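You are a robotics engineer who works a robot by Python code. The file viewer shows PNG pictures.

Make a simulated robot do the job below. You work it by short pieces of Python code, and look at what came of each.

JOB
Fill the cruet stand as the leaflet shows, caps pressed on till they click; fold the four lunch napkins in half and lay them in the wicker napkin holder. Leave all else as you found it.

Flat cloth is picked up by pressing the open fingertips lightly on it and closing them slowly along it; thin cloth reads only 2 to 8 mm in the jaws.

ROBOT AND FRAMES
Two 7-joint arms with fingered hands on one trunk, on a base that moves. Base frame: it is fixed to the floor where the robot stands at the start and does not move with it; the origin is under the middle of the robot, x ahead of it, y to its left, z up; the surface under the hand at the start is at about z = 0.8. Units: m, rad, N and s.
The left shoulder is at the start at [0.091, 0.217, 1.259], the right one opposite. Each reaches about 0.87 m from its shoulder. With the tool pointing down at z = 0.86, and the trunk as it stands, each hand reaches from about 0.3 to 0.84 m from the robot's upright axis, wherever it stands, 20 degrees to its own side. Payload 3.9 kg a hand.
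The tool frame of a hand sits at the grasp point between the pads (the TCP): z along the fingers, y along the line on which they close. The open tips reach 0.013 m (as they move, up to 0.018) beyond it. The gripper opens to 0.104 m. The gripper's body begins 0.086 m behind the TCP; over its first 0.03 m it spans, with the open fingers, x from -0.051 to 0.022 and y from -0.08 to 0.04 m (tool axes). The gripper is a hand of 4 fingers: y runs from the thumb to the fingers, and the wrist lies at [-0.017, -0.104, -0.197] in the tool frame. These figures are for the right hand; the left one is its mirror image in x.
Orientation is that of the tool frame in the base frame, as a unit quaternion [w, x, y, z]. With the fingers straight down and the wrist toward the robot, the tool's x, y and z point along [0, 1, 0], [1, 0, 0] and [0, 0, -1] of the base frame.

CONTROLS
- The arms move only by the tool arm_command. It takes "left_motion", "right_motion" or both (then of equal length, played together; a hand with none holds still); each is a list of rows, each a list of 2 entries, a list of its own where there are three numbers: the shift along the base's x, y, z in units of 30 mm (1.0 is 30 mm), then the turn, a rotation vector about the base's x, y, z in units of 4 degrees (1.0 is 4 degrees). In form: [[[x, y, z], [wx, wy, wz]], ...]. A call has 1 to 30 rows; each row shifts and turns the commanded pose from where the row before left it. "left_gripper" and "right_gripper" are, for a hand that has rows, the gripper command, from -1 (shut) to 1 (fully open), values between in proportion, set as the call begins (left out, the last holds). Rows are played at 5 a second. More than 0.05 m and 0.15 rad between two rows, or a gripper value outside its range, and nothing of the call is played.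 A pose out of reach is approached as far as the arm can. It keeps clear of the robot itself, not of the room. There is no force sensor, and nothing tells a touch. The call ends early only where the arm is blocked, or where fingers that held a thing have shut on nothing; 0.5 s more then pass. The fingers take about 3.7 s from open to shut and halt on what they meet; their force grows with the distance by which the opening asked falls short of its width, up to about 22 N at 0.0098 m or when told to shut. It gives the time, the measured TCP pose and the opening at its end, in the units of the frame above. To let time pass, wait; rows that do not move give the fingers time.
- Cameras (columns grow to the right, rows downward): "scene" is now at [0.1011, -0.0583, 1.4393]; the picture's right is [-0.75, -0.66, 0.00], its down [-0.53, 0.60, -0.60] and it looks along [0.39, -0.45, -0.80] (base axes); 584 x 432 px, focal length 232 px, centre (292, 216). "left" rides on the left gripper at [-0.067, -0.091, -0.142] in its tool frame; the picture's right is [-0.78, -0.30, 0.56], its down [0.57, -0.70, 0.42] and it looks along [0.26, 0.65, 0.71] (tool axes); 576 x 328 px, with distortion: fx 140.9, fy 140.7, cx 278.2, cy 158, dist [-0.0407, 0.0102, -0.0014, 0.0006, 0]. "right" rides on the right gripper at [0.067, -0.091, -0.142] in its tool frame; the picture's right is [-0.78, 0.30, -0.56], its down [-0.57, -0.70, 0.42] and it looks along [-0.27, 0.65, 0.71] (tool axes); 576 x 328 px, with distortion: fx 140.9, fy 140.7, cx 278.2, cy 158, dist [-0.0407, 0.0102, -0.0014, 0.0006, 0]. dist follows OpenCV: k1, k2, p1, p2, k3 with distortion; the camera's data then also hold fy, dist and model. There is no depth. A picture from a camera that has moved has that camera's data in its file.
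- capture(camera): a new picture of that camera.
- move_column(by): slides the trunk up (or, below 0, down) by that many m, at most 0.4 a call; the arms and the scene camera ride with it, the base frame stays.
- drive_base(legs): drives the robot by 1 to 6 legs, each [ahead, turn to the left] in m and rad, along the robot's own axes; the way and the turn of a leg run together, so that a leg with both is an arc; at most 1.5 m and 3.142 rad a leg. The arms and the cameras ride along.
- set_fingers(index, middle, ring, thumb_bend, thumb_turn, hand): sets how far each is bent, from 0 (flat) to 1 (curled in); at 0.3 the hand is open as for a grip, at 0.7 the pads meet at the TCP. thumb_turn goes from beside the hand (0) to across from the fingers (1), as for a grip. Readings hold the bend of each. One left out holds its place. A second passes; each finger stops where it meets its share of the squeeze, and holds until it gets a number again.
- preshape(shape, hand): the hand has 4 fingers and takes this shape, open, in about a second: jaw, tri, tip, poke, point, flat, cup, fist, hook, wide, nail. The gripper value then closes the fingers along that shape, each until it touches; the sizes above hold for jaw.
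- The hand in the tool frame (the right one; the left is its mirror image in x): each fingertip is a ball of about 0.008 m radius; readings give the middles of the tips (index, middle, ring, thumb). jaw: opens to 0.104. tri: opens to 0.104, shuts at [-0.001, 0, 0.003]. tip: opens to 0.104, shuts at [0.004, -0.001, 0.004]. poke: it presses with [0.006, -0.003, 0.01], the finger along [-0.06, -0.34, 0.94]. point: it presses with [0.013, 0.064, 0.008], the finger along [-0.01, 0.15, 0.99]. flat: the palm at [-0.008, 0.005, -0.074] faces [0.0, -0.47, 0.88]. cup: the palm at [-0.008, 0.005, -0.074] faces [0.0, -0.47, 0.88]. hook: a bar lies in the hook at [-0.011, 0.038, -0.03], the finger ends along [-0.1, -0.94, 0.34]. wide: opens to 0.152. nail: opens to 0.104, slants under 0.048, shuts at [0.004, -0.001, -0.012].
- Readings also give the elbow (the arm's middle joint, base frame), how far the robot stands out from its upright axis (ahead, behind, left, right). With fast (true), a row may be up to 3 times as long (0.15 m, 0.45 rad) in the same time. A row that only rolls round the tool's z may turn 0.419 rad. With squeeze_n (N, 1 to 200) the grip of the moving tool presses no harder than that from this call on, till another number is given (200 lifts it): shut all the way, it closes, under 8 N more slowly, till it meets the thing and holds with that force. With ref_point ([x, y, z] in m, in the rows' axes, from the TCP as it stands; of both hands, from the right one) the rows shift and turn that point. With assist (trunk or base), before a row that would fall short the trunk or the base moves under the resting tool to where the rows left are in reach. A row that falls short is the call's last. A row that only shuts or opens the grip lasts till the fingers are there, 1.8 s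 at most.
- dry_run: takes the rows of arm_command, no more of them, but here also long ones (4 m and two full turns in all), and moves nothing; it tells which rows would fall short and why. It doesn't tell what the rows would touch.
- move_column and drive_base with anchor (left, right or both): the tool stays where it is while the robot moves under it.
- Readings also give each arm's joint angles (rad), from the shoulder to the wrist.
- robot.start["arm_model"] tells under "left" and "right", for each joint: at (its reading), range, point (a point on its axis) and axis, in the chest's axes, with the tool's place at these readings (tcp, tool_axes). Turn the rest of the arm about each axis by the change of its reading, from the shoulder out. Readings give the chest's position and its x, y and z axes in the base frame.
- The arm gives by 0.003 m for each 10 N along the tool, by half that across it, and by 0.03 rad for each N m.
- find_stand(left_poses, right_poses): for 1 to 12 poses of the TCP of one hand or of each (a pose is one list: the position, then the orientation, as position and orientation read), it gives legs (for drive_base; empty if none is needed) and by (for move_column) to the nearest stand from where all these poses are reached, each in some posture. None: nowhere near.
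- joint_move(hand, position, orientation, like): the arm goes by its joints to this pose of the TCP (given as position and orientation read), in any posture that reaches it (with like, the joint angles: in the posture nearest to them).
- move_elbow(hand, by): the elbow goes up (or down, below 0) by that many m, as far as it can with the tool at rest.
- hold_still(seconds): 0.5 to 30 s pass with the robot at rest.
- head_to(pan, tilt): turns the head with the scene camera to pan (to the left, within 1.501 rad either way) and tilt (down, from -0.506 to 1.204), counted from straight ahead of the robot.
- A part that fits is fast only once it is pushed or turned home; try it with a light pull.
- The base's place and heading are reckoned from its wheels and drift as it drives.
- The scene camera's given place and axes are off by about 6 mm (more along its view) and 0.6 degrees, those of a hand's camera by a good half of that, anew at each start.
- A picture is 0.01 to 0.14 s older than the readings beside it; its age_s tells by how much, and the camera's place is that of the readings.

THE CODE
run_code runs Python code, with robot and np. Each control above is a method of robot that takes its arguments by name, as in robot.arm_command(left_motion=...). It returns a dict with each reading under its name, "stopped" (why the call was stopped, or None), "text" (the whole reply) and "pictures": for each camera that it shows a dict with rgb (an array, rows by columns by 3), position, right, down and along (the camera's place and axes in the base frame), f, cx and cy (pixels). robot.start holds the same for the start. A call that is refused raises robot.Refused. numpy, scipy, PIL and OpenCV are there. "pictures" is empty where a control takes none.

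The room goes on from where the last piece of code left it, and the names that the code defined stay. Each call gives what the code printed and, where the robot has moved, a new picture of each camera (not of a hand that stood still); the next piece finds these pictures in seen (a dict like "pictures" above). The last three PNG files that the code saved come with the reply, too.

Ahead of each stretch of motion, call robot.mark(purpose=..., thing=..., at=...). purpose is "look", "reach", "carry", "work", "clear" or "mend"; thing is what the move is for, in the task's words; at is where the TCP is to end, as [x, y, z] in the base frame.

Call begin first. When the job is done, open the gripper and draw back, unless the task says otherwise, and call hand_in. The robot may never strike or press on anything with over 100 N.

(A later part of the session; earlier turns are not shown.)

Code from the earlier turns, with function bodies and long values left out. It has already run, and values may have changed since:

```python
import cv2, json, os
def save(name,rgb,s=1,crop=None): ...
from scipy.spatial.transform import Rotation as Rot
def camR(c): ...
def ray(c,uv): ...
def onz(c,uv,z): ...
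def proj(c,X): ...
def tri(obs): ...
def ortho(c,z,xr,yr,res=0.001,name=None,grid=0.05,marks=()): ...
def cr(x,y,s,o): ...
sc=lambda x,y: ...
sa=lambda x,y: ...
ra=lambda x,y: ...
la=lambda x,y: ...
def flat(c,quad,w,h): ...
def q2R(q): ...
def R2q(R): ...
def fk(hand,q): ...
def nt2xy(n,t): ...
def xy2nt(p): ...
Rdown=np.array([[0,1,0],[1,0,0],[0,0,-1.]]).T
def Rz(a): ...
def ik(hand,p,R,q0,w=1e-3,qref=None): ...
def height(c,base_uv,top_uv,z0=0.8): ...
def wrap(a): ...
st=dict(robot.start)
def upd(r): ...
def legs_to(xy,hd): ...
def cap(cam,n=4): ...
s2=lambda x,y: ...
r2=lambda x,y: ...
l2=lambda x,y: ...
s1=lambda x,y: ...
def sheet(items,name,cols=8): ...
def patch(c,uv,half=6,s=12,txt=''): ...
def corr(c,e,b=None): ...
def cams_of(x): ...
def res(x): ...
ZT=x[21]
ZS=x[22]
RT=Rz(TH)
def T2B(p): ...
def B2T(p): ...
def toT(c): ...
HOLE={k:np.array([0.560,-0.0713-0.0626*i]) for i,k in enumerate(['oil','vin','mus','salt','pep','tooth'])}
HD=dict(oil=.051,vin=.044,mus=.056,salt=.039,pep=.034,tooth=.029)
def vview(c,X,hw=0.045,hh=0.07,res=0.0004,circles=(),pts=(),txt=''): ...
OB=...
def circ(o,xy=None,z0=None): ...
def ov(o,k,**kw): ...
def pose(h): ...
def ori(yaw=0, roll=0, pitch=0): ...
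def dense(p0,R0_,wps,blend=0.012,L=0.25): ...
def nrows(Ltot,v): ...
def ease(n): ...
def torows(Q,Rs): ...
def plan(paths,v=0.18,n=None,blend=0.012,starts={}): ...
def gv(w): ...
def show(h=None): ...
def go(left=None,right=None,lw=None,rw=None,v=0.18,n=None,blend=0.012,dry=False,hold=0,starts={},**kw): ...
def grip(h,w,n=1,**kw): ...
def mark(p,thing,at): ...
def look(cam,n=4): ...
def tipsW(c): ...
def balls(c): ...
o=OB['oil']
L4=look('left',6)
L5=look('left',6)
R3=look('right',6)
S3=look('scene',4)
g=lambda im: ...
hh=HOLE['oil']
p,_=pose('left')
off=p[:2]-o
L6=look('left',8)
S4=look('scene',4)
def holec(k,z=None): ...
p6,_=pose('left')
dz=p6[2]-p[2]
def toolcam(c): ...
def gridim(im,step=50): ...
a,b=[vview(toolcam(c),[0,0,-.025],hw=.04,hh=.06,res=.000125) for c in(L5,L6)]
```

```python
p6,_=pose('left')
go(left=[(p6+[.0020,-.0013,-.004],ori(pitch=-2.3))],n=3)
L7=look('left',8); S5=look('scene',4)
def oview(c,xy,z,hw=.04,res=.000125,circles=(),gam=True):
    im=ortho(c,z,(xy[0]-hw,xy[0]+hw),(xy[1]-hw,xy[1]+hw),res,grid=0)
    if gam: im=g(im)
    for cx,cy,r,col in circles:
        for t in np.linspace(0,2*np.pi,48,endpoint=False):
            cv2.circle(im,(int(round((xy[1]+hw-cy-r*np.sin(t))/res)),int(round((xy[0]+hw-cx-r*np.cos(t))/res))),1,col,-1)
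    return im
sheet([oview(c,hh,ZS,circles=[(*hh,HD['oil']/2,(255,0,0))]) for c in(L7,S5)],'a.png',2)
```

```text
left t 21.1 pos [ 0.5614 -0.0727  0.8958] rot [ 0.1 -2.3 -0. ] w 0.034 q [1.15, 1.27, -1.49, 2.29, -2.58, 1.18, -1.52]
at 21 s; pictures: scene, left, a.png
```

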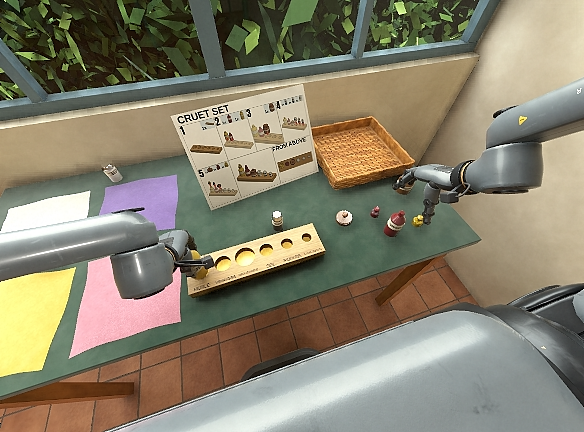

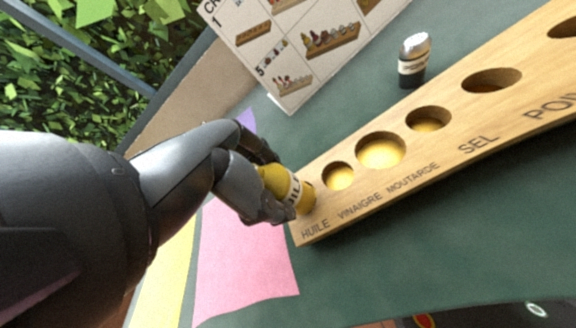

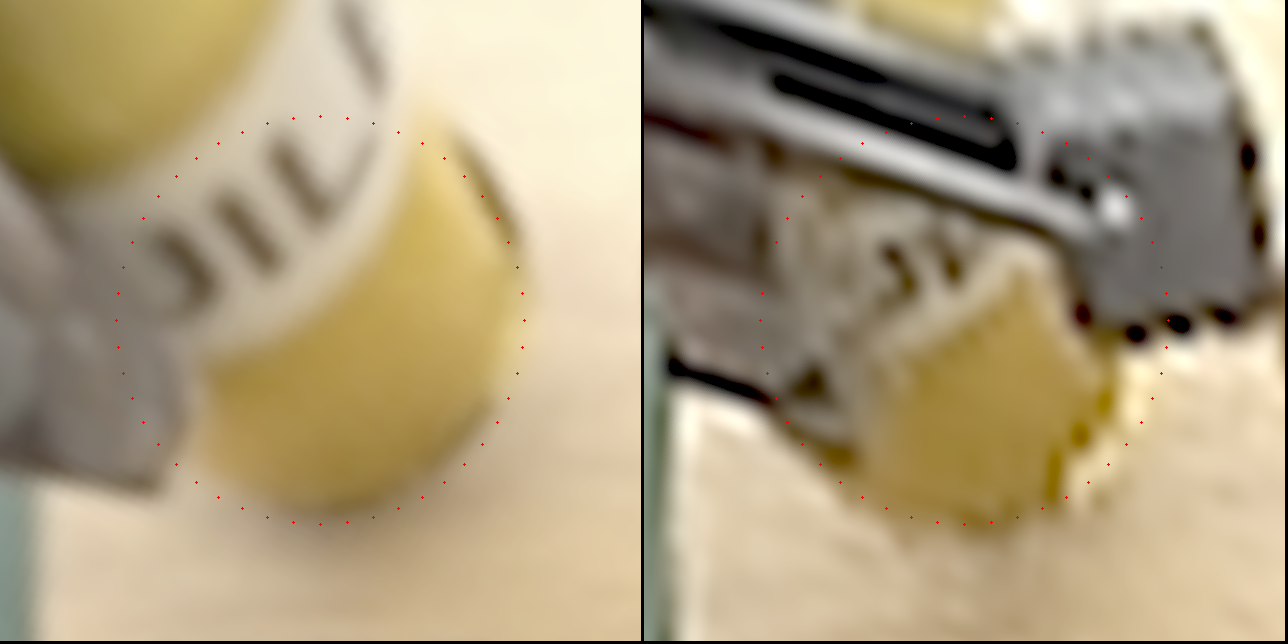

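```python
p7,_=pose('left')
q=p7+[.0015,-.0017,0]
go(left=[(q+[0,0,-.001],ori(pitch=-2.3)),q+[0,0,-.014]],v=0.03,blend=0)
L8=look('left',6); print(st['left_fingertips'])
a,b=[vview(toolcam(c),[0,0,-.025],hw=.04,hh=.06,res=.000125) for c in(L7,L8)]
sheet([g(a),g(b)],'a.png',2)
```

```text
left t 22.2 pos [ 0.5637 -0.0747  0.8817] rot [-0.  -2.2 -0. ] w 0.034 q [1.13, 1.23, -1.5, 2.26, -2.62, 1.17, -1.51]
[[-0.0075, 0.0185, 0.0048], [0.0109, 0.0165, 0.0041], [0.0301, -0.0039, -0.0631], [0.0006, -0.0389, 0.0031]]
at 22 s; pictures: scene, left, a.png
```

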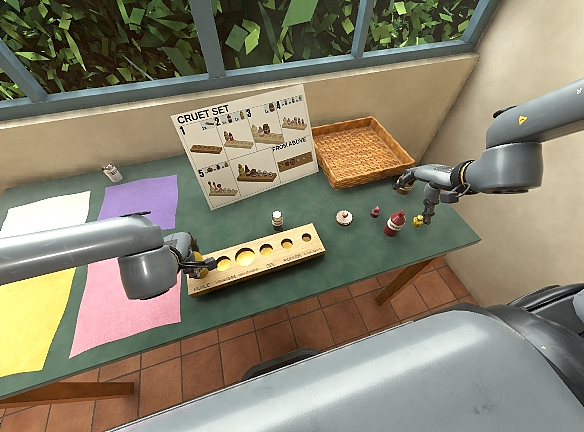

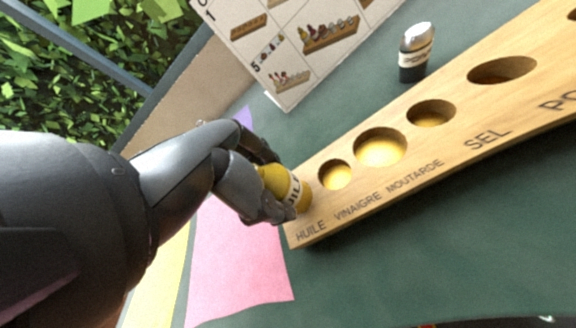

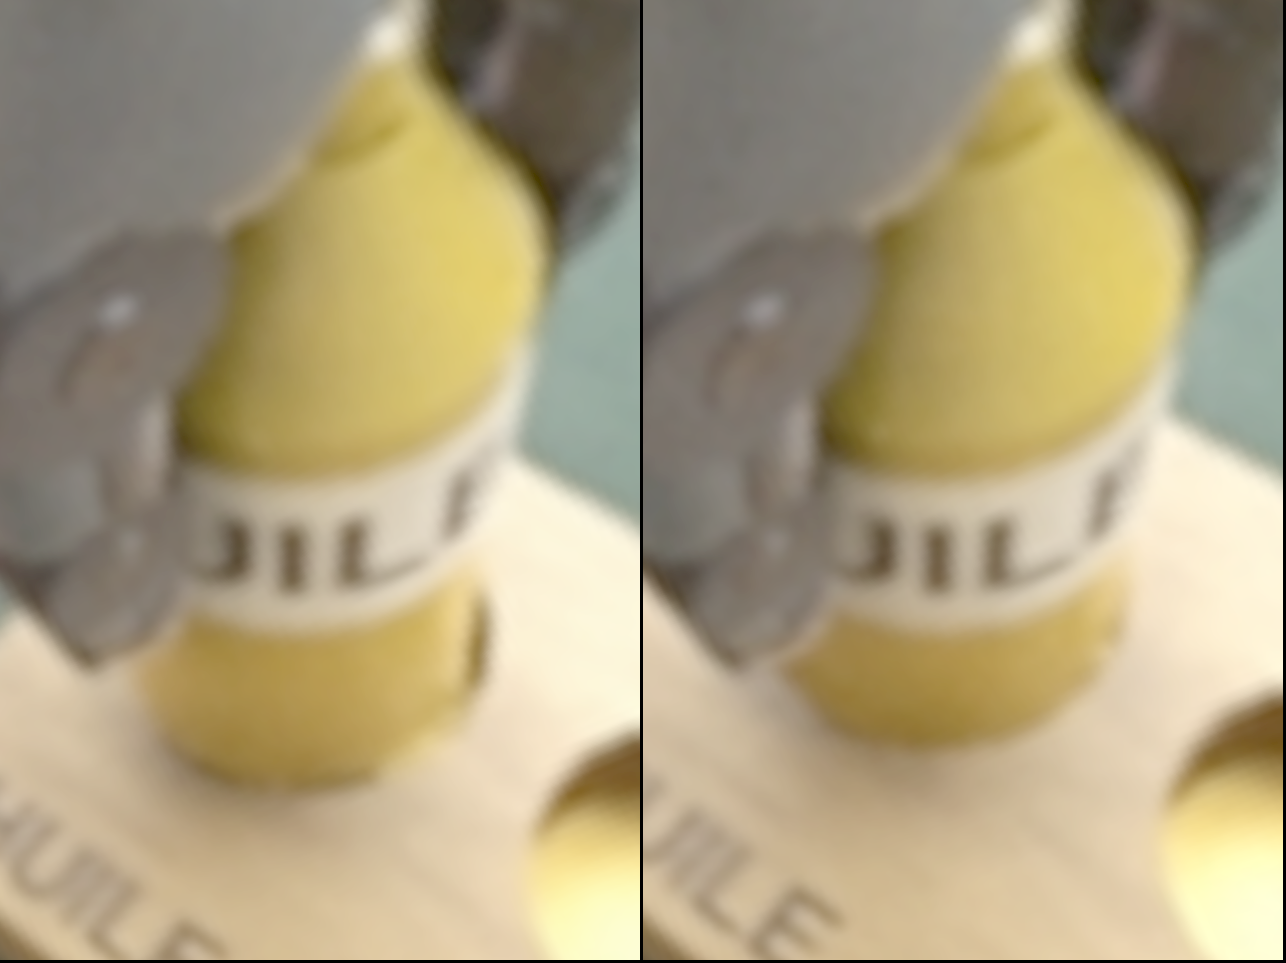

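```python
p8,_=pose('left')
go(left=[(p8+[0,0,-.0125],ori(pitch=-2.3))],v=0.04,blend=0)
L9=look('left',6); print(st['left_fingertips'])
a,b=[vview(toolcam(c),[0,0,-.025],hw=.04,hh=.06,res=.000125) for c in(L8,L9)]
sheet([g(a),g(b)],'a.png',2)
```

```text
left t 23.0 pos [ 0.5643 -0.0746  0.8725] rot [ 0.1 -2.3 -0. ] w 0.034 q [1.11, 1.22, -1.51, 2.24, -2.64, 1.16, -1.5]
[[-0.0075, 0.0185, 0.0048], [0.0109, 0.0165, 0.0041], [0.0301, -0.0039, -0.0631], [0.0006, -0.0389, 0.0031]]
at 23 s; pictures: scene, left, a.png
```

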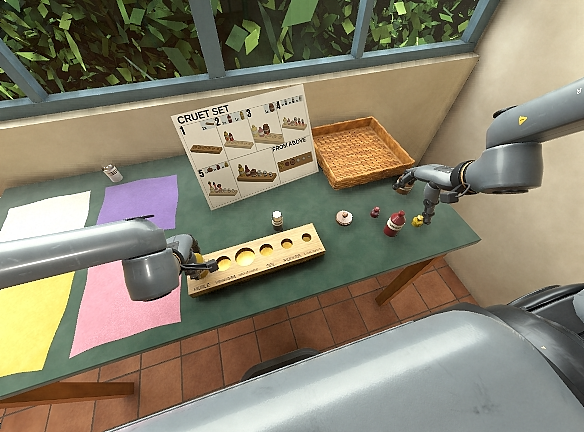

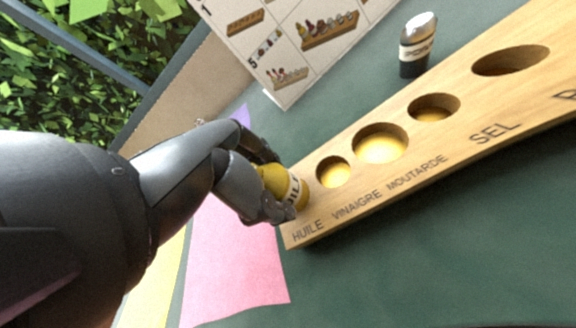

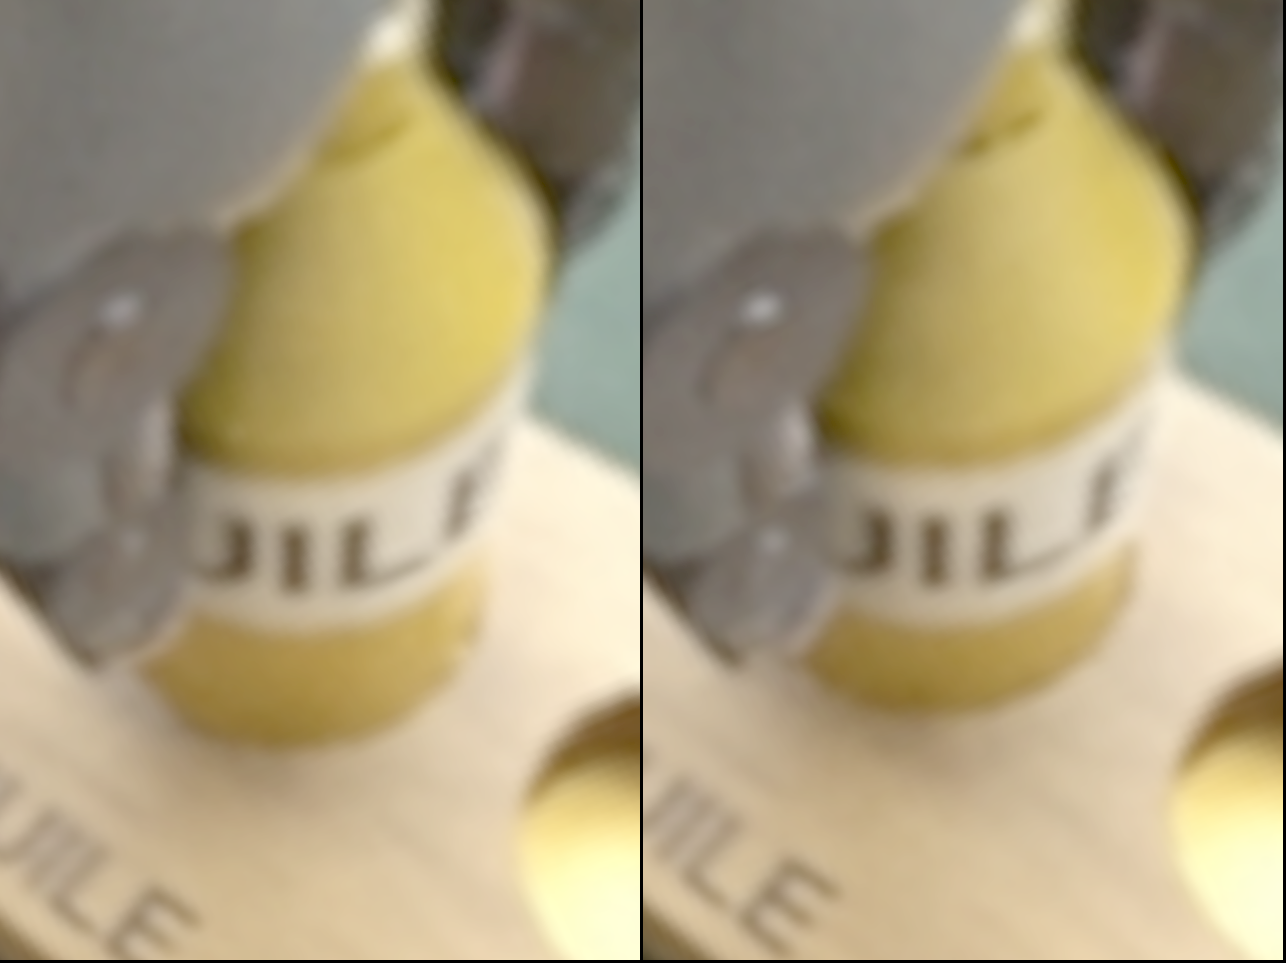

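```python
ZF=0.814
p,_=pose('left')
mark('clear','oil bottle',[.60,.12,.99])
grip('left',0.075)
go(left=[([p[0]-.004,p[1],.955],ori()),[.60,.12,.99]],v=0.2,blend=.015)
o=OB['vin']; hh=HOLE['vin']; m=OB['mus']
go(right=[([*o,.93],ori()),[*o,.855],[*o,.915],[*hh,.915],[*hh,.868],[*hh,.96],[*m,.93],[*m,.835],[*m,.90],[*HOLE['mus'],.9]],dry=True)
S6=look('scene'); 
sheet([vview(S6,[*HOLE['oil'],.86],hw=.06,hh=.08,res=.00025,circles=circ('oil',HOLE['oil'],ZF)+holec('oil'))],'a.png',1)
```

```text
left t 24.9 w 0.0736 [[-0.0104, 0.0447, 0.0035], [0.0117, 0.0454, 0.0042], [0.0302, -0.0072, -0.0542], [0.0001, -0.0462, 0.003]]
left t 27.1 pos [0.6001 0.1204 0.9893] rot [ 0.5 -0.2 -0.2] w 0.0736 q [1.17, 1.95, -1.45, 2.15, -1.91, 0.64, -2.36]
Traceback (most recent call last):
  File "code26", line 8, in <module>
    go(right=[([*o,.93],ori()),[*o,.855],[*o,.915],[*hh,.915],[*hh,.868],[*hh,.96],[*m,.93],[*m,.835],[*m,.90],[*HOLE['mus'],.9]],dry=True)
    ~~^^^^^^^^^^^^^^^^^^^^^^^^^^^^^^^^^^^^^^^^^^^^^^^^^^^^^^^^^^^^^^^^^^^^^^^^^^^^^^^^^^^^^^^^^^^^^^^^^^^^^^^^^^^^^^^^^^^^^^^^^^^^^^^^^^^^^
  File "code17", line 43, in go
    d=robot.dry_run(**{h+'_motion':r for h,r in rows.items()}) if N<=30 else robot.dry_run(**{h+'_motion':r for h,r in plan(paths,v,30,blend,starts).items()})
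                                                                             ~~~~~~~~~~~~~^^^^^^^^^^^^^^^^^^^^^^^^^^^^^^^^^^^^^^^^^^^^^^^^^^^^^^^^^^^^^^^^^^^^
Refused: the rows must be a list of 1 to 30 entries
at 27 s; pictures: scene, left
```

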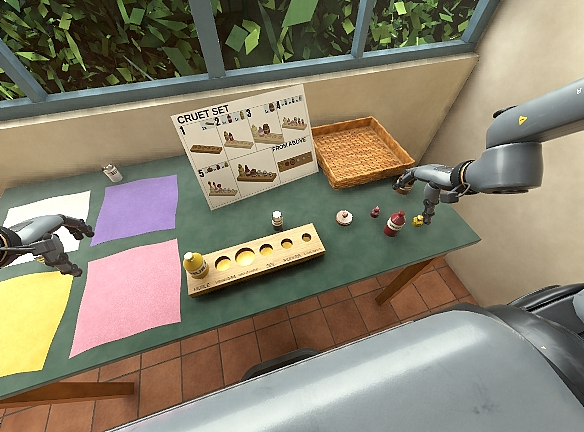

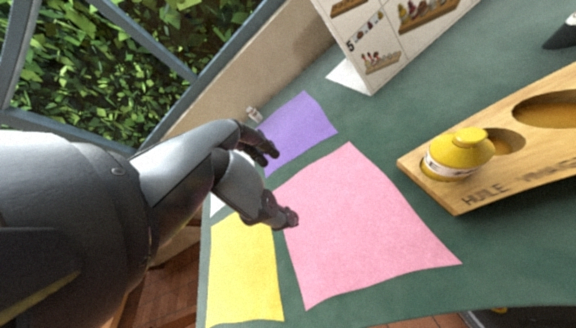

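```python
def dry(**paths):
    a={}
    for h,w in paths.items():
        p,R=pose(h); Q=[p];Rs=[R]
        for x_ in w:
            if len(x_)==2: Q.append(np.array(x_[0],float));Rs.append(x_[1])
            else: Q.append(np.array(x_,float));Rs.append(Rs[-1])
        a[h+'_motion']=torows(np.array(Q),Rot.from_matrix(np.array(Rs)))
    d=robot.dry_run(**a); print('DRY',d['text'].split('fingertips at')[0][:600]); return d
dry(right=[([*o,.93],ori()),[*o,.855],[*o,.915],[*hh,.915],[*hh,.868],[*hh,.96],[*m,.93],[*m,.835],[*m,.90],[*HOLE['mus'],.9],[*HOLE['mus'],.85]])
S6=look('scene'); L10=look('left',6)
sheet([vview(c,[*HOLE['oil'],.86],hw=.06,hh=.08,res=.00025,circles=circ('oil',HOLE['oil'],ZF)+holec('oil')) for c in(S6,L10)],'a.png',2)
```

```text
DRY right hand would fall short: row 4, 5, 6, 7, 8, 9, 10, 11 (row 4: joint 1, 2 at its end (1 is at the shoulder); short by 0.249 m and 0.0 rad; another posture of the arm reaches the last pose; with assist the robot looks for a place from which the rows are in reach)
right
at 27 s; pictures: scene, a.png
```

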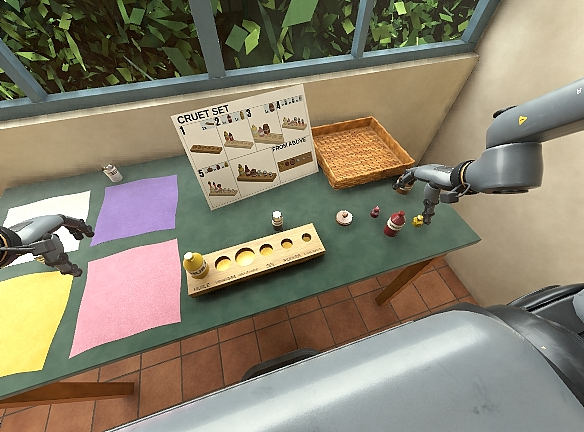

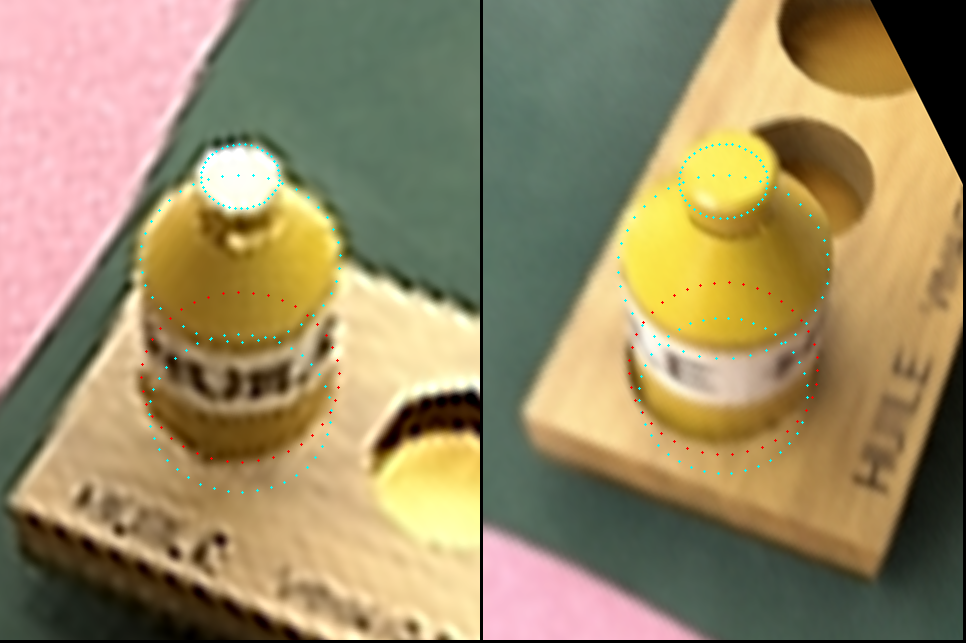

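```python
def chest():
    return np.array(st['chest position']),np.array(st['chest axes']).T
def chestR(): return Rz(st['robot x, y, heading'][2])
def T2C(p,R=None):
    cp=np.array(st['chest position']);cR=chestR(); pc=cR.T@(T2B(p)-cp)
    return pc if R is None else (pc,cR.T@RT@R)
def C2T(p): return B2T(chestR()@p+np.array(st['chest position']))
def jac(h,q):
    p,R,_=fk(h,q); J=np.zeros((6,7))
    for i in range(7):
        d=np.array(q,float); d[i]+=1e-5; p2,R2,_=fk(h,d); J[:3,i]=(p2-p)/1e-5; J[3:,i]=Rot.from_matrix(R2@R.T).as_rotvec()/1e-5
    return J
def selfmotion(h,q,sgn,n=60,step=.1):
    q=np.array(q,float); p0,R0_,_=fk(h,q); prev=None; out=[]
    for i in range(n):
        J=jac(h,q); v=np.linalg.svd(J)[2][-1]
        if prev is None: v=v*sgn*np.sign(fk(h,q+v*.01)[2][3][2]-fk(h,q)[2][3][2])
        elif v@prev<0: v=-v
        prev=v; q=q+v*step
        for k in range(2):
            p,R,_=fk(h,q); q=q+np.linalg.pinv(jac(h,q))@np.r_[p0-p,Rot.from_matrix(R0_@R.T).as_rotvec()]
        out.append(q.copy())
    return out
q=st['right_joint angles']
for s_ in selfmotion('right',q,-1)[::4]: print(s_.round(2),fk('right',s_)[2][3].round(2))
```

```text
[-0.19  2.54 -0.56  2.14 -2.22 -0.11 -1.76] [ 0.12 -0.4   0.22]
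[-0.14  2.52 -0.55  2.18 -2.49 -0.04 -1.48] [ 0.11 -0.41  0.22]
[-0.12  2.51 -0.53  2.23 -2.77  0.01 -1.2 ] [ 0.11 -0.41  0.22]
[-0.13  2.53 -0.52  2.28 -3.04  0.06 -0.91] [ 0.11 -0.4   0.22]
[-0.15  2.55 -0.51  2.33 -3.31  0.11 -0.63] [ 0.12 -0.4   0.23]
[-0.2   2.59 -0.5   2.37 -3.57  0.18 -0.35] [ 0.13 -0.39  0.23]
[-0.28  2.67 -0.49  2.4  -3.81  0.27 -0.07] [ 0.14 -0.37  0.24]
[-0.41  2.8  -0.47  2.42 -4.    0.41  0.19] [ 0.18 -0.34  0.24]
[-0.57  2.99 -0.46  2.42 -4.1   0.61  0.41] [ 0.22 -0.3   0.24]
[-0.73  3.21 -0.47  2.41 -4.11  0.83  0.59] [ 0.26 -0.24  0.21]
[-0.91  3.44 -0.52  2.39 -4.06  1.05  0.75] [ 0.3  -0.19  0.16]
[-1.09  3.65 -0.61  2.37 -3.97  1.26  0.9 ] [ 0.32 -0.15  0.1 ]
[-1.31  3.83 -0.73  2.35 -3.86  1.44  1.05] [ 0.32 -0.12  0.04]
[-1.54  3.97 -0.88  2.32 -3.73  1.58  1.2 ] [ 0.31 -0.1  -0.03]
[-1.79  4.05 -1.06  2.29 -3.58  1.68  1.36] [ 0.29 -0.1  -0.08]
at 27 s; pictures: none, as the robot has not moved
```

```python
for s_ in selfmotion('right',q,1,n=80)[::6]: print(s_.round(2),fk('right',s_)[2][3].round(2))
pc,Rc=T2C([*OB['vin'],.975],ori())
cands=[]
for seed in ([0.3,1.2,-0.3,2.2,0.5,-1.1,0.7],[0.3,1.2,-0.1,2.0,-2.4,1.1,-2.4],[0.8,1.5,-0.9,2.2,0.6,-0.8,1.2],[0.8,1.5,-0.7,2.0,-2.2,0.8,-2.1],[0,0.8,0.2,2.2,0.6,-1.3,0.2]):
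    qq,e=ik('right',pc,Rc,seed); cands.append(qq)
    path=[fk('right',np.array(q)+(qq-np.array(q))*u) for u in np.linspace(0,1,9)]
    print(qq.round(2),round(e,4),'elbow',path[-1][2][3].round(2))
    print('   ',[C2T(a[0]).round(2).tolist() for a in path],[int(np.degrees(np.arccos(-a[1][2,2]))) for a in path])
```

```text
[-0.23  2.57 -0.56  2.12 -2.08 -0.15 -1.88] [ 0.13 -0.4   0.23]
[-0.44  2.76 -0.55  2.08 -1.7  -0.38 -2.13] [ 0.17 -0.35  0.24]
[-0.69  3.09 -0.59  2.06 -1.43 -0.71 -2.13] [ 0.24 -0.28  0.22]
[-0.94  3.42 -0.71  2.06 -1.22 -1.04 -2.01] [ 0.3  -0.2   0.16]
[-1.21  3.72 -0.9   2.06 -1.   -1.33 -1.83] [ 0.32 -0.14  0.07]
[-1.53  3.93 -1.17  2.08 -0.78 -1.55 -1.63] [ 0.32 -0.11 -0.02]
[-1.89  4.06 -1.47  2.11 -0.55 -1.7  -1.41] [ 0.29 -0.1  -0.09]
[-2.26  4.09 -1.79  2.15 -0.31 -1.79 -1.19] [ 0.25 -0.11 -0.16]
[-2.63  4.04 -2.1   2.2  -0.06 -1.82 -0.94] [ 0.2  -0.14 -0.21]
[-2.97  3.9  -2.37  2.26  0.21 -1.78 -0.67] [ 0.13 -0.18 -0.24]
[-3.29  3.67 -2.56  2.32  0.47 -1.66 -0.39] [ 0.06 -0.25 -0.25]
[-3.56  3.36 -2.67  2.37  0.69 -1.43 -0.12] [-0.01 -0.33 -0.21]
[-3.82  3.01 -2.7   2.41  0.84 -1.15  0.13] [-0.06 -0.4  -0.13]
[-4.12  2.68 -2.62  2.43  0.91 -0.84  0.36] [-0.06 -0.45 -0.03]
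[ 0.62  2.27 -1.41  2.34  0.62 -0.13  1.19] 0.0 elbow [ 0.04 -0.47  0.15]
code29:9: RuntimeWarning: invalid value encountered in arccos
  print('   ',[C2T(a[0]).round(2).tolist() for a in path],[int(np.degrees(np.arccos(-a[1][2,2]))) for a in path])
Traceback (most recent call last):
  File "code29", line 9, in <module>
    print('   ',[C2T(a[0]).round(2).tolist() for a in path],[int(np.degrees(np.arccos(-a[1][2,2]))) for a in path])
                                                             ~~~^^^^^^^^^^^^^^^^^^^^^^^^^^^^^^^^^^^
ValueError: cannot convert float NaN to integer
at 27 s; pictures: none, as the robot has not moved
```

```python
cands=[]
for seed in ([0.3,1.2,-0.3,2.2,0.5,-1.1,0.7],[0.3,1.2,-0.1,2.0,-2.4,1.1,-2.4],[0.8,1.5,-0.9,2.2,0.6,-0.8,1.2],[0.8,1.5,-0.7,2.0,-2.2,0.8,-2.1],[0,0.8,0.2,2.2,0.6,-1.3,0.2],[-0.3,1.2,0,2.2,1,-1,0.2],[1.4,1.2,-2,2.2,0.2,-0.8,2]):
    qq,e=ik('right',pc,Rc,seed,w=0.02); qq,e=ik('right',pc,Rc,qq,w=0.003); cands.append(qq)
    path=[fk('right',np.array(q)+(qq-np.array(q))*u) for u in np.linspace(0,1,7)]
    print(qq.round(2),round(e,4),'elbow',path[-1][2][3].round(2))
    print('   ',[C2T(a[0]).round(2).tolist() for a in path],[int(np.degrees(np.arccos(min(1,-a[1][2,2])))) for a in path])
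```

```text
[ 0.62  2.27 -1.41  2.34  0.62 -0.13  1.19] 0.0 elbow [ 0.04 -0.47  0.15]
    [[0.49, -0.64, 0.97], [0.53, -0.61, 1.0], [0.57, -0.62, 1.04], [0.58, -0.67, 1.06], [0.56, -0.7, 1.04], [0.53, -0.7, 1.0], [0.51, -0.66, 0.98]] [0, 36, 67, 81, 69, 38, 0]
[ 1.27  2.22 -1.83  2.08 -1.56  0.38 -3.  ] 0.151 elbow [ 0.02 -0.48  0.11]
    [[0.49, -0.64, 0.97], [0.5, -0.68, 0.99], [0.5, -0.71, 1.01], [0.5, -0.72, 1.0], [0.5, -0.71, 1.0], [0.5, -0.68, 0.98], [0.51, -0.65, 0.97]] [0, 6, 10, 11, 9, 5, 2]
[ 0.64  2.27 -1.42  2.34  0.65 -0.14  1.17] 0.0 elbow [ 0.04 -0.47  0.15]
    [[0.49, -0.64, 0.97], [0.53, -0.61, 1.0], [0.57, -0.62, 1.04], [0.58, -0.67, 1.06], [0.56, -0.7, 1.04], [0.53, -0.7, 1.0], [0.51, -0.66, 0.98]] [0, 36, 67, 81, 70, 38, 0]
[ 1.27  2.22 -1.83  2.08 -1.56  0.38 -3.  ] 0.151 elbow [ 0.02 -0.48  0.11]
    [[0.49, -0.64, 0.97], [0.5, -0.68, 0.99], [0.5, -0.71, 1.01], [0.5, -0.72, 1.0], [0.5, -0.71, 1.0], [0.5, -0.68, 0.98], [0.51, -0.65, 0.97]] [0, 6, 10, 11, 9, 5, 2]
[-0.37  0.65  0.47  2.32  0.85 -1.41  0.03] 0.0 elbow [-0.01 -0.41 -0.21]
    [[0.49, -0.64, 0.97], [0.58, -0.46, 1.03], [0.65, -0.45, 1.18], [0.67, -0.58, 1.25], [0.64, -0.71, 1.2], [0.57, -0.73, 1.07], [0.51, -0.66, 0.97]] [0, 57, 109, 133, 99, 50, 0]
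[-0.61  0.99  0.46  2.32  1.   -1.1   0.23] 0.0 elbow [-0.04 -0.46 -0.12]
    [[0.49, -0.64, 0.97], [0.57, -0.48, 1.01], [0.64, -0.46, 1.12], [0.68, -0.56, 1.18], [0.65, -0.67, 1.14], [0.58, -0.71, 1.04], [0.51, -0.66, 0.97]] [0, 52, 99, 118, 92, 47, 0]
[ 0.47  2.28 -1.32  2.25  0.14 -0.02  1.69] 0.0 elbow [ 0.05 -0.46  0.16]
    [[0.49, -0.64, 0.97], [0.52, -0.62, 0.99], [0.55, -0.63, 1.03], [0.56, -0.68, 1.04], [0.54, -0.7, 1.02], [0.51, -0.69, 0.99], [0.51, -0.66, 0.97]] [0, 34, 64, 77, 67, 37, 0]
at 27 s; pictures: none, as the robot has not moved
```

```python
o=OB['vin']
mark('reach','vinegar bottle',[*o,.855])
def jmove(h,p,R,like=None):
    kw={} if like is None else dict(like=[float(a) for a in like])
    r=upd(robot.joint_move(hand=h,position=T2B(p).tolist(),orientation=R2q(Rot.from_matrix(RT@R)),**kw)); show(h); return r
jmove('right',[*o,.965],ori(),[-0.37,0.65,0.47,2.32,0.85,-1.41,0.03])
upd(robot.preshape(shape='tri',hand='right')); print(st['right_fingertips'])
R4=look('right',6)
dry(right=[([*o,.93],ori()),[*o,.855],[*o,.915],[*hh,.915],[*hh,.868],[*hh,.96],[*m,.93],[*m,.835],[*m,.90],[*HOLE['mus'],.9],[*HOLE['mus'],.85]])
sheet([vview(R4,[*OB['vin'],.91],hw=.1,hh=.1,res=.0003,circles=circ('vin'),pts=tipsW(R4)),vview(R4,[*OB['lid'],.82],hw=.1,hh=.1,res=.0003,circles=circ('lid')+circ('vcap'))],'a.png',2)
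ortho(R4,ZS,(0.48,0.66),(-0.45,-0.1),0.0004,'b.png',grid=0.02);
```

```text
right t 31.6 pos [ 0.5102 -0.6558  0.9648] rot [-0.1 -0.2 -0.3] w 0.104 q [-0.38, 0.64, 0.44, 2.31, 0.82, -1.38, 0.03]
[[0.0117, 0.0595, 0.0026], [-0.0113, 0.0597, 0.0033], [-0.0296, -0.0074, -0.0506], [0.0005, -0.0601, 0.0016]]
DRY every row is in reach
right
at 33 s; pictures: scene, right, a.png, b.png
```

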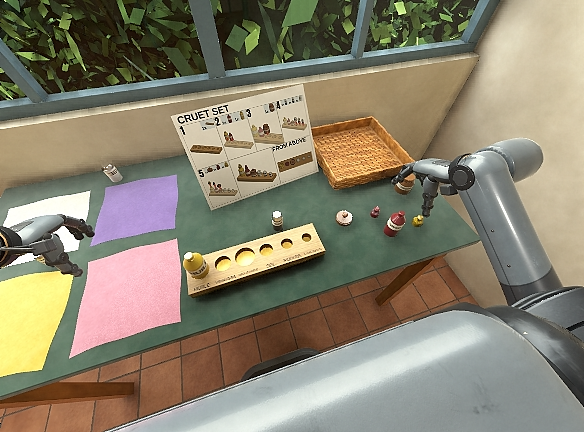

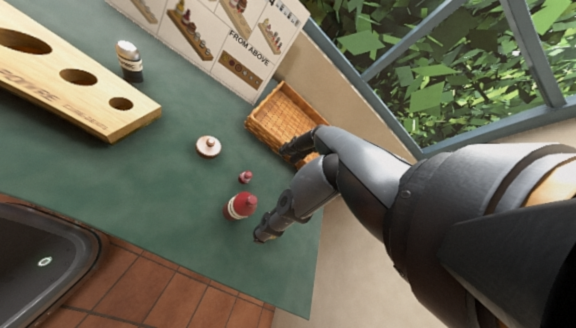

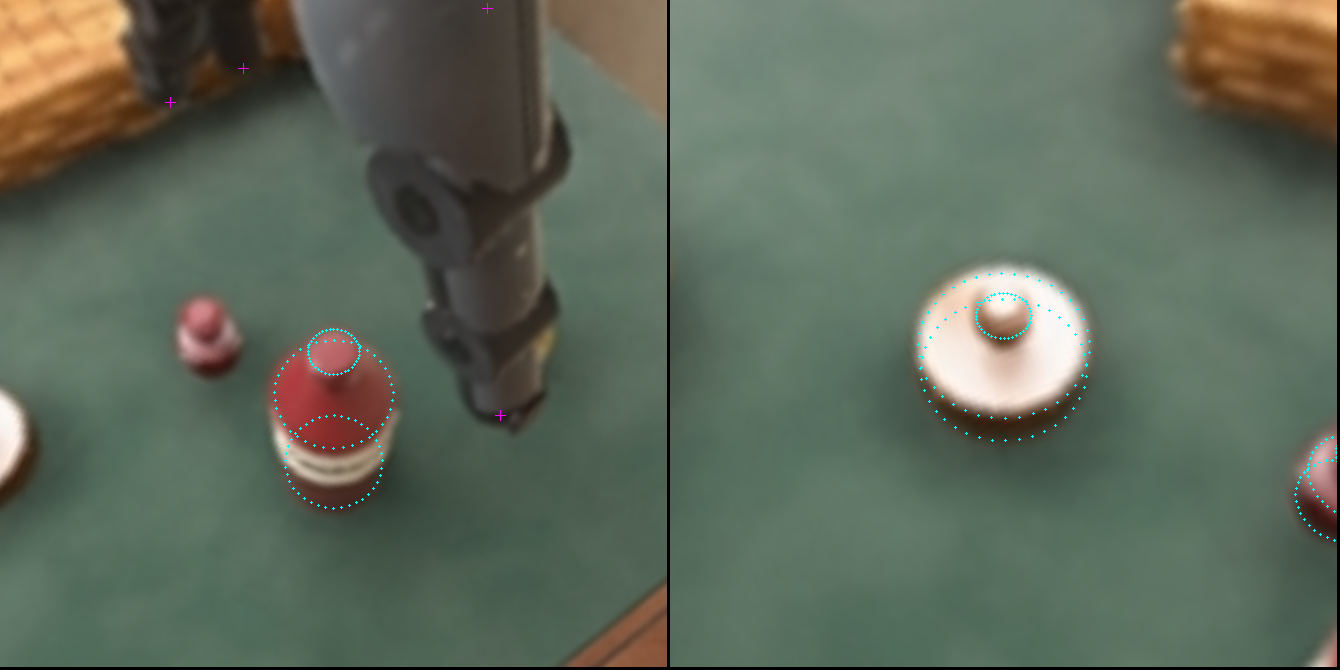

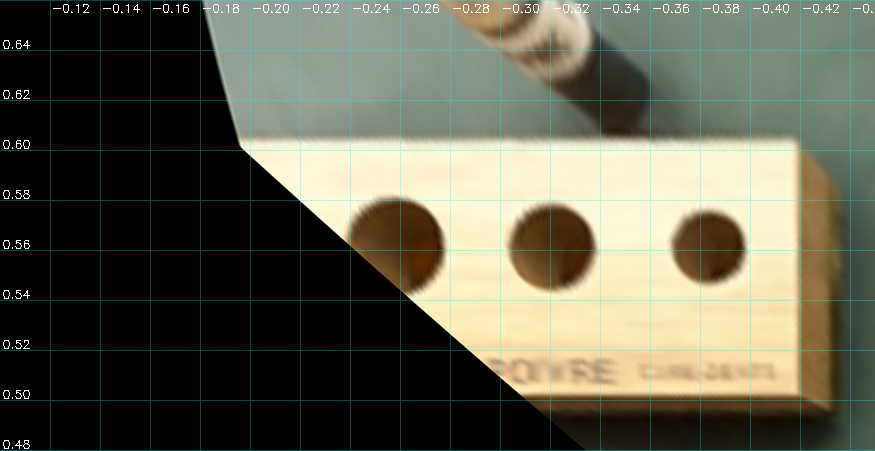

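```python
o=OB['vin']
go(right=[([o[0]-.004,o[1]-.001,.92],ori()),[o[0]-.004,o[1]-.001,.853]],rw=0.066,v=0.14)
R5=look('right',4); print(st['right_fingertips'])
grip('right',0,squeeze_n=12); print(st['right_bend'])
R6=look('right',4); show('right')
sheet([g(vview(c,[*o,.85],hw=.06,hh=.07,res=.0002,circles=circ('vin'),pts=tipsW(c))) for c in(R5,R6)],'a.png',2)
```

```text
right t 34.2 pos [ 0.507  -0.6571  0.853 ] rot [-0.1  0.3  0.3] w 0.0652 q [-0.44, 0.54, 0.27, 2.13, 0.69, -1.13, -0.1]
[[0.0099, 0.0399, 0.0035], [-0.0112, 0.0414, 0.0044], [-0.0302, -0.0069, -0.054], [0.0006, -0.0417, 0.0026]]
right t 36.8 w 0.0316 [[0.0093, 0.0207, 0.0035], [-0.0102, 0.0166, 0.0036], [-0.0299, -0.0073, -0.0593], [0.0001, -0.0313, 0.0029]]
[0.6, 0.63, 0.99, 0.58, 1.0]
right t 36.8 pos [ 0.5071 -0.6571  0.8529] rot [-0.1  0.3  0.3] w 0.0316 q [-0.44, 0.54, 0.27, 2.13, 0.69, -1.13, -0.1]
at 37 s; pictures: scene, right, a.png
```

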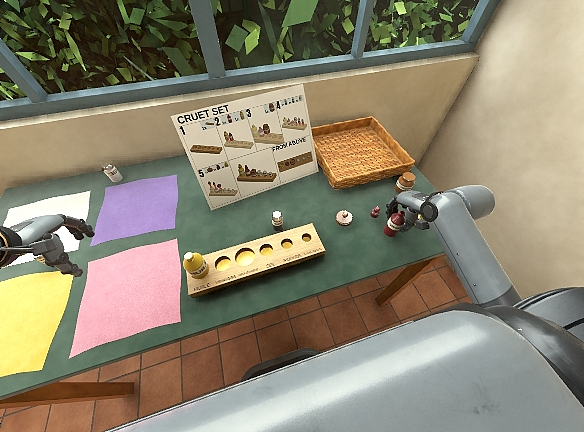

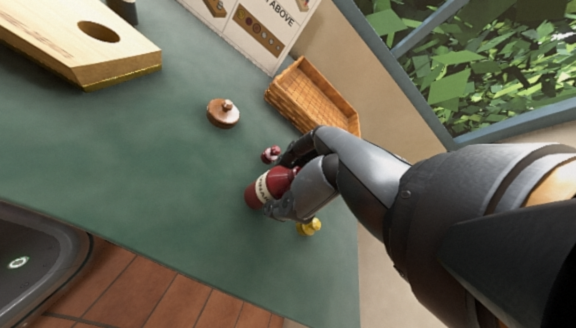

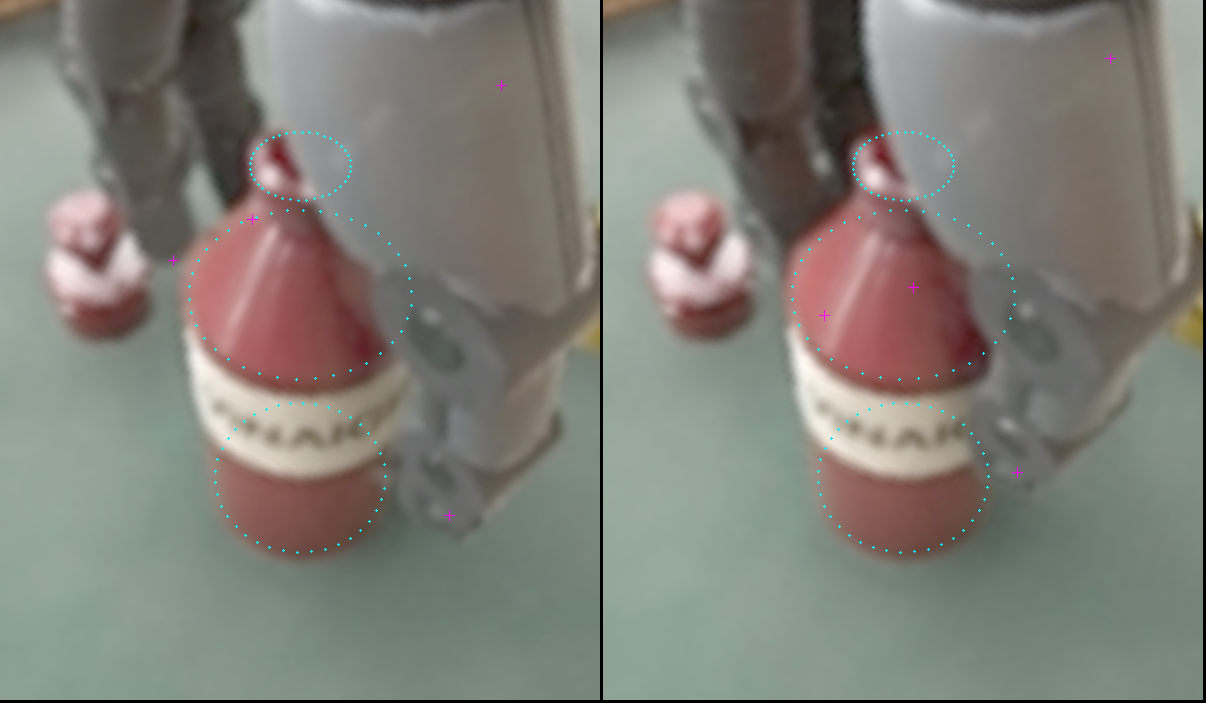

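```python
hh=HOLE['vin']; p,_=pose('right'); off=p[:2]-o; pg=p.copy()
mark('carry','vinegar bottle',[*hh,.866])
go(right=[([*p[:2],.912],ori()),[*(hh+off+[.003,-.02]),.912],[*(hh+off+[.003,0]),.891]],v=0.22,blend=0.01)
print(st['right_fingertips'])
R7=look('right',6); L11=look('left',6)
a,b=[vview(toolcam(c),[0,0,-.02],hw=.04,hh=.06,res=.000125) for c in(R6,R7)]
sheet([g(a),g(b)],'a.png',2)
def holes(col=(255,0,0),d=(0,0)): return [(HOLE[k][0]+d[0],HOLE[k][1]+d[1],HD[k]/2,col) for k in HOLE]
sheet([oview(R7,hh+[0,-.02],ZS,hw=.07,res=.0002,circles=holes()),oview(L11,hh+[0,-.02],ZS,hw=.07,res=.0002,circles=holes())],'b.png',2)
```

```text
right t 40.6 pos [ 0.5586 -0.1347  0.8909] rot [ 0.3 -0.1 -0. ] w 0.03 q [0.39, 0.19, -1.11, 1.92, -0.17, -1.65, 1.18]
[[0.0093, 0.0207, 0.0035], [-0.0102, 0.0166, 0.0036], [-0.0301, -0.0049, -0.064], [0.0001, -0.0313, 0.0029]]
at 41 s; pictures: scene, right, a.png, b.png
```

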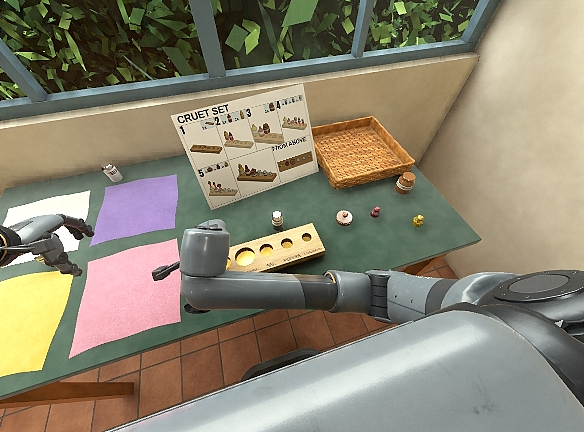

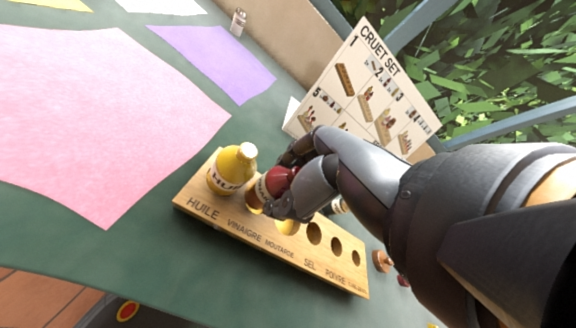

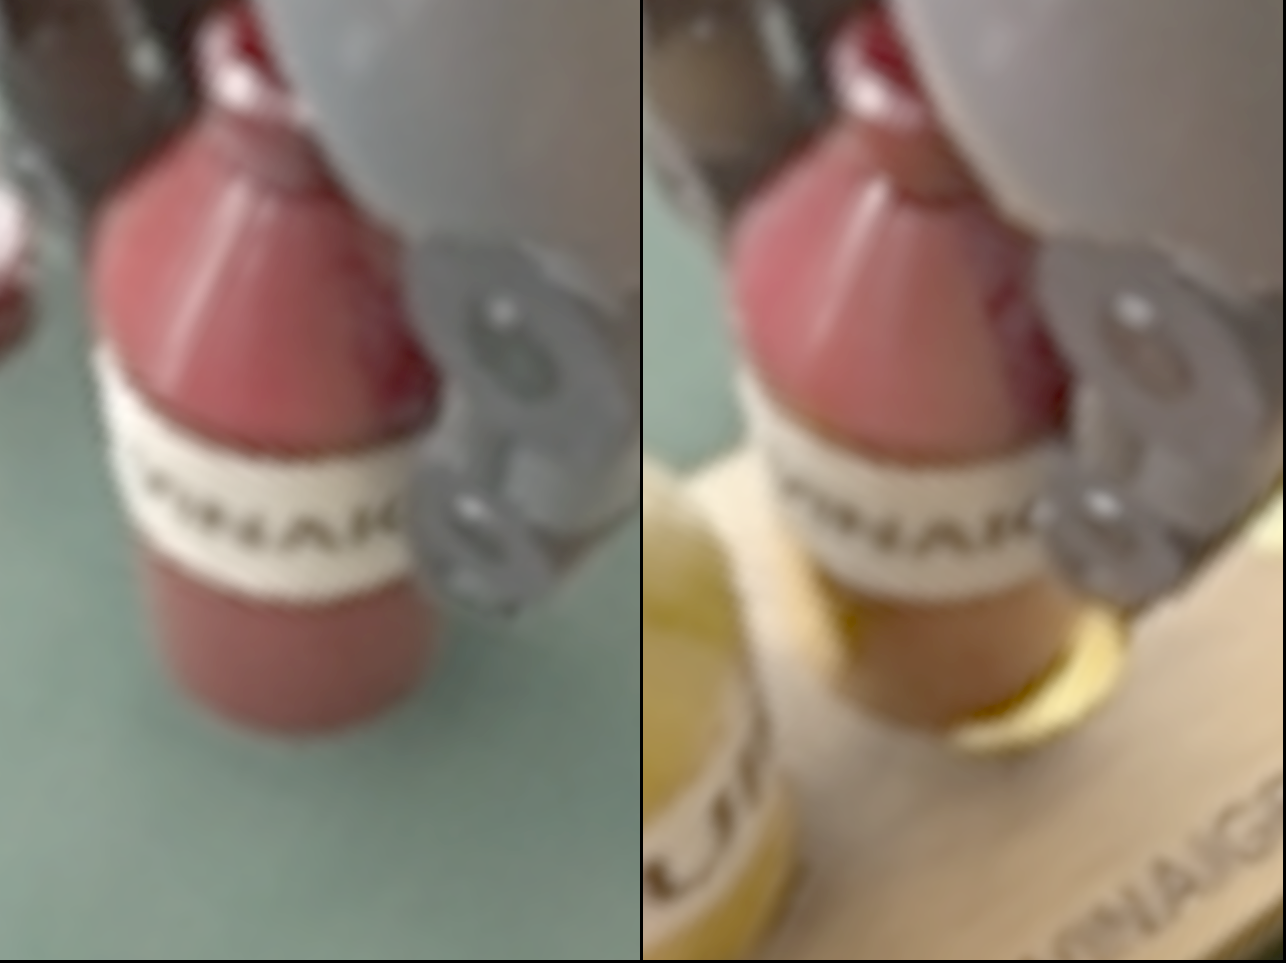

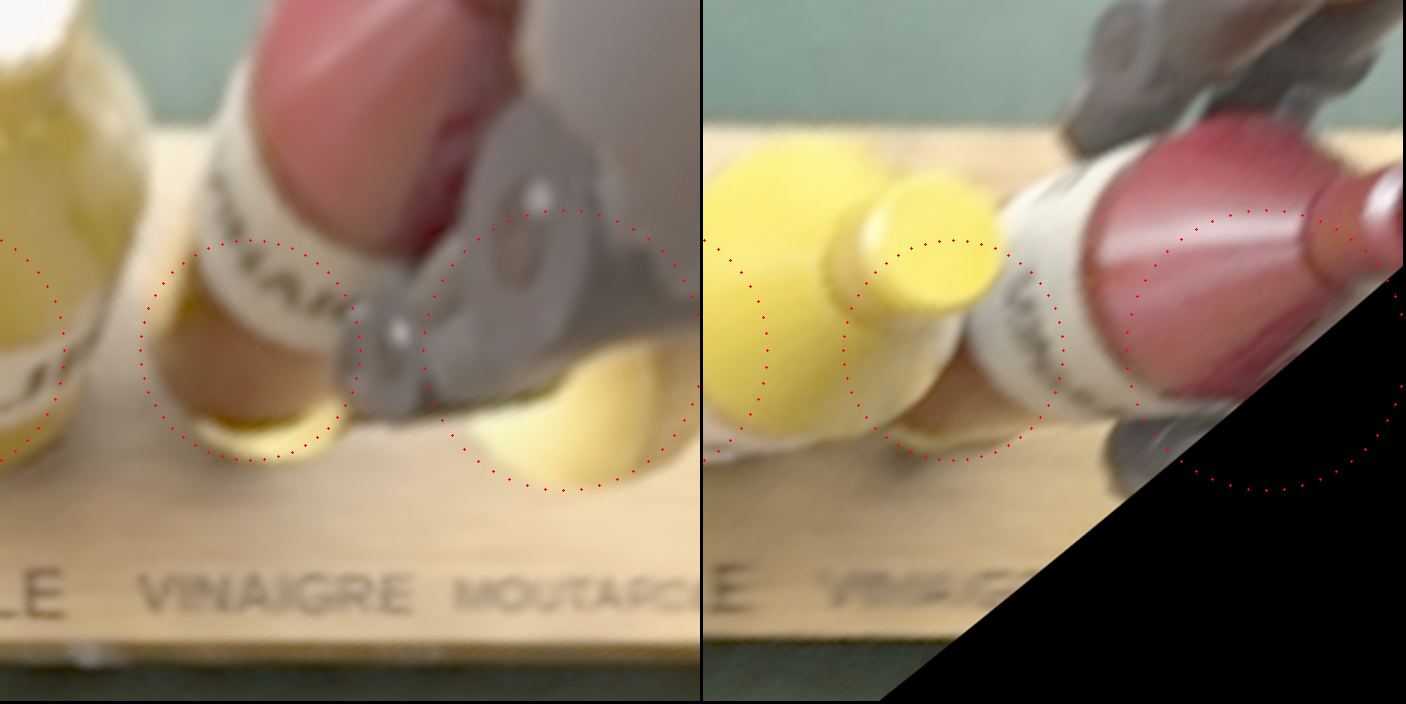

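```python
p,_=pose('right'); q=p+[-.003,-.0019,0]
go(right=[([*q[:2],.888],ori()),[*q[:2],.876]],v=0.035,blend=0)
R8=look('right',4)
a,b=[vview(toolcam(c),[0,0,-.02],hw=.04,hh=.06,res=.00016) for c in(R7,R8)]
sheet([g(a),g(b)],'a.png',2)
```

```text
right t 41.9 pos [ 0.5577 -0.1387  0.8829] rot [ 0.1 -0.4 -0.1] w 0.0304 q [0.38, 0.2, -1.12, 1.91, -0.18, -1.63, 1.18]
at 42 s; pictures: scene, right, a.png
```

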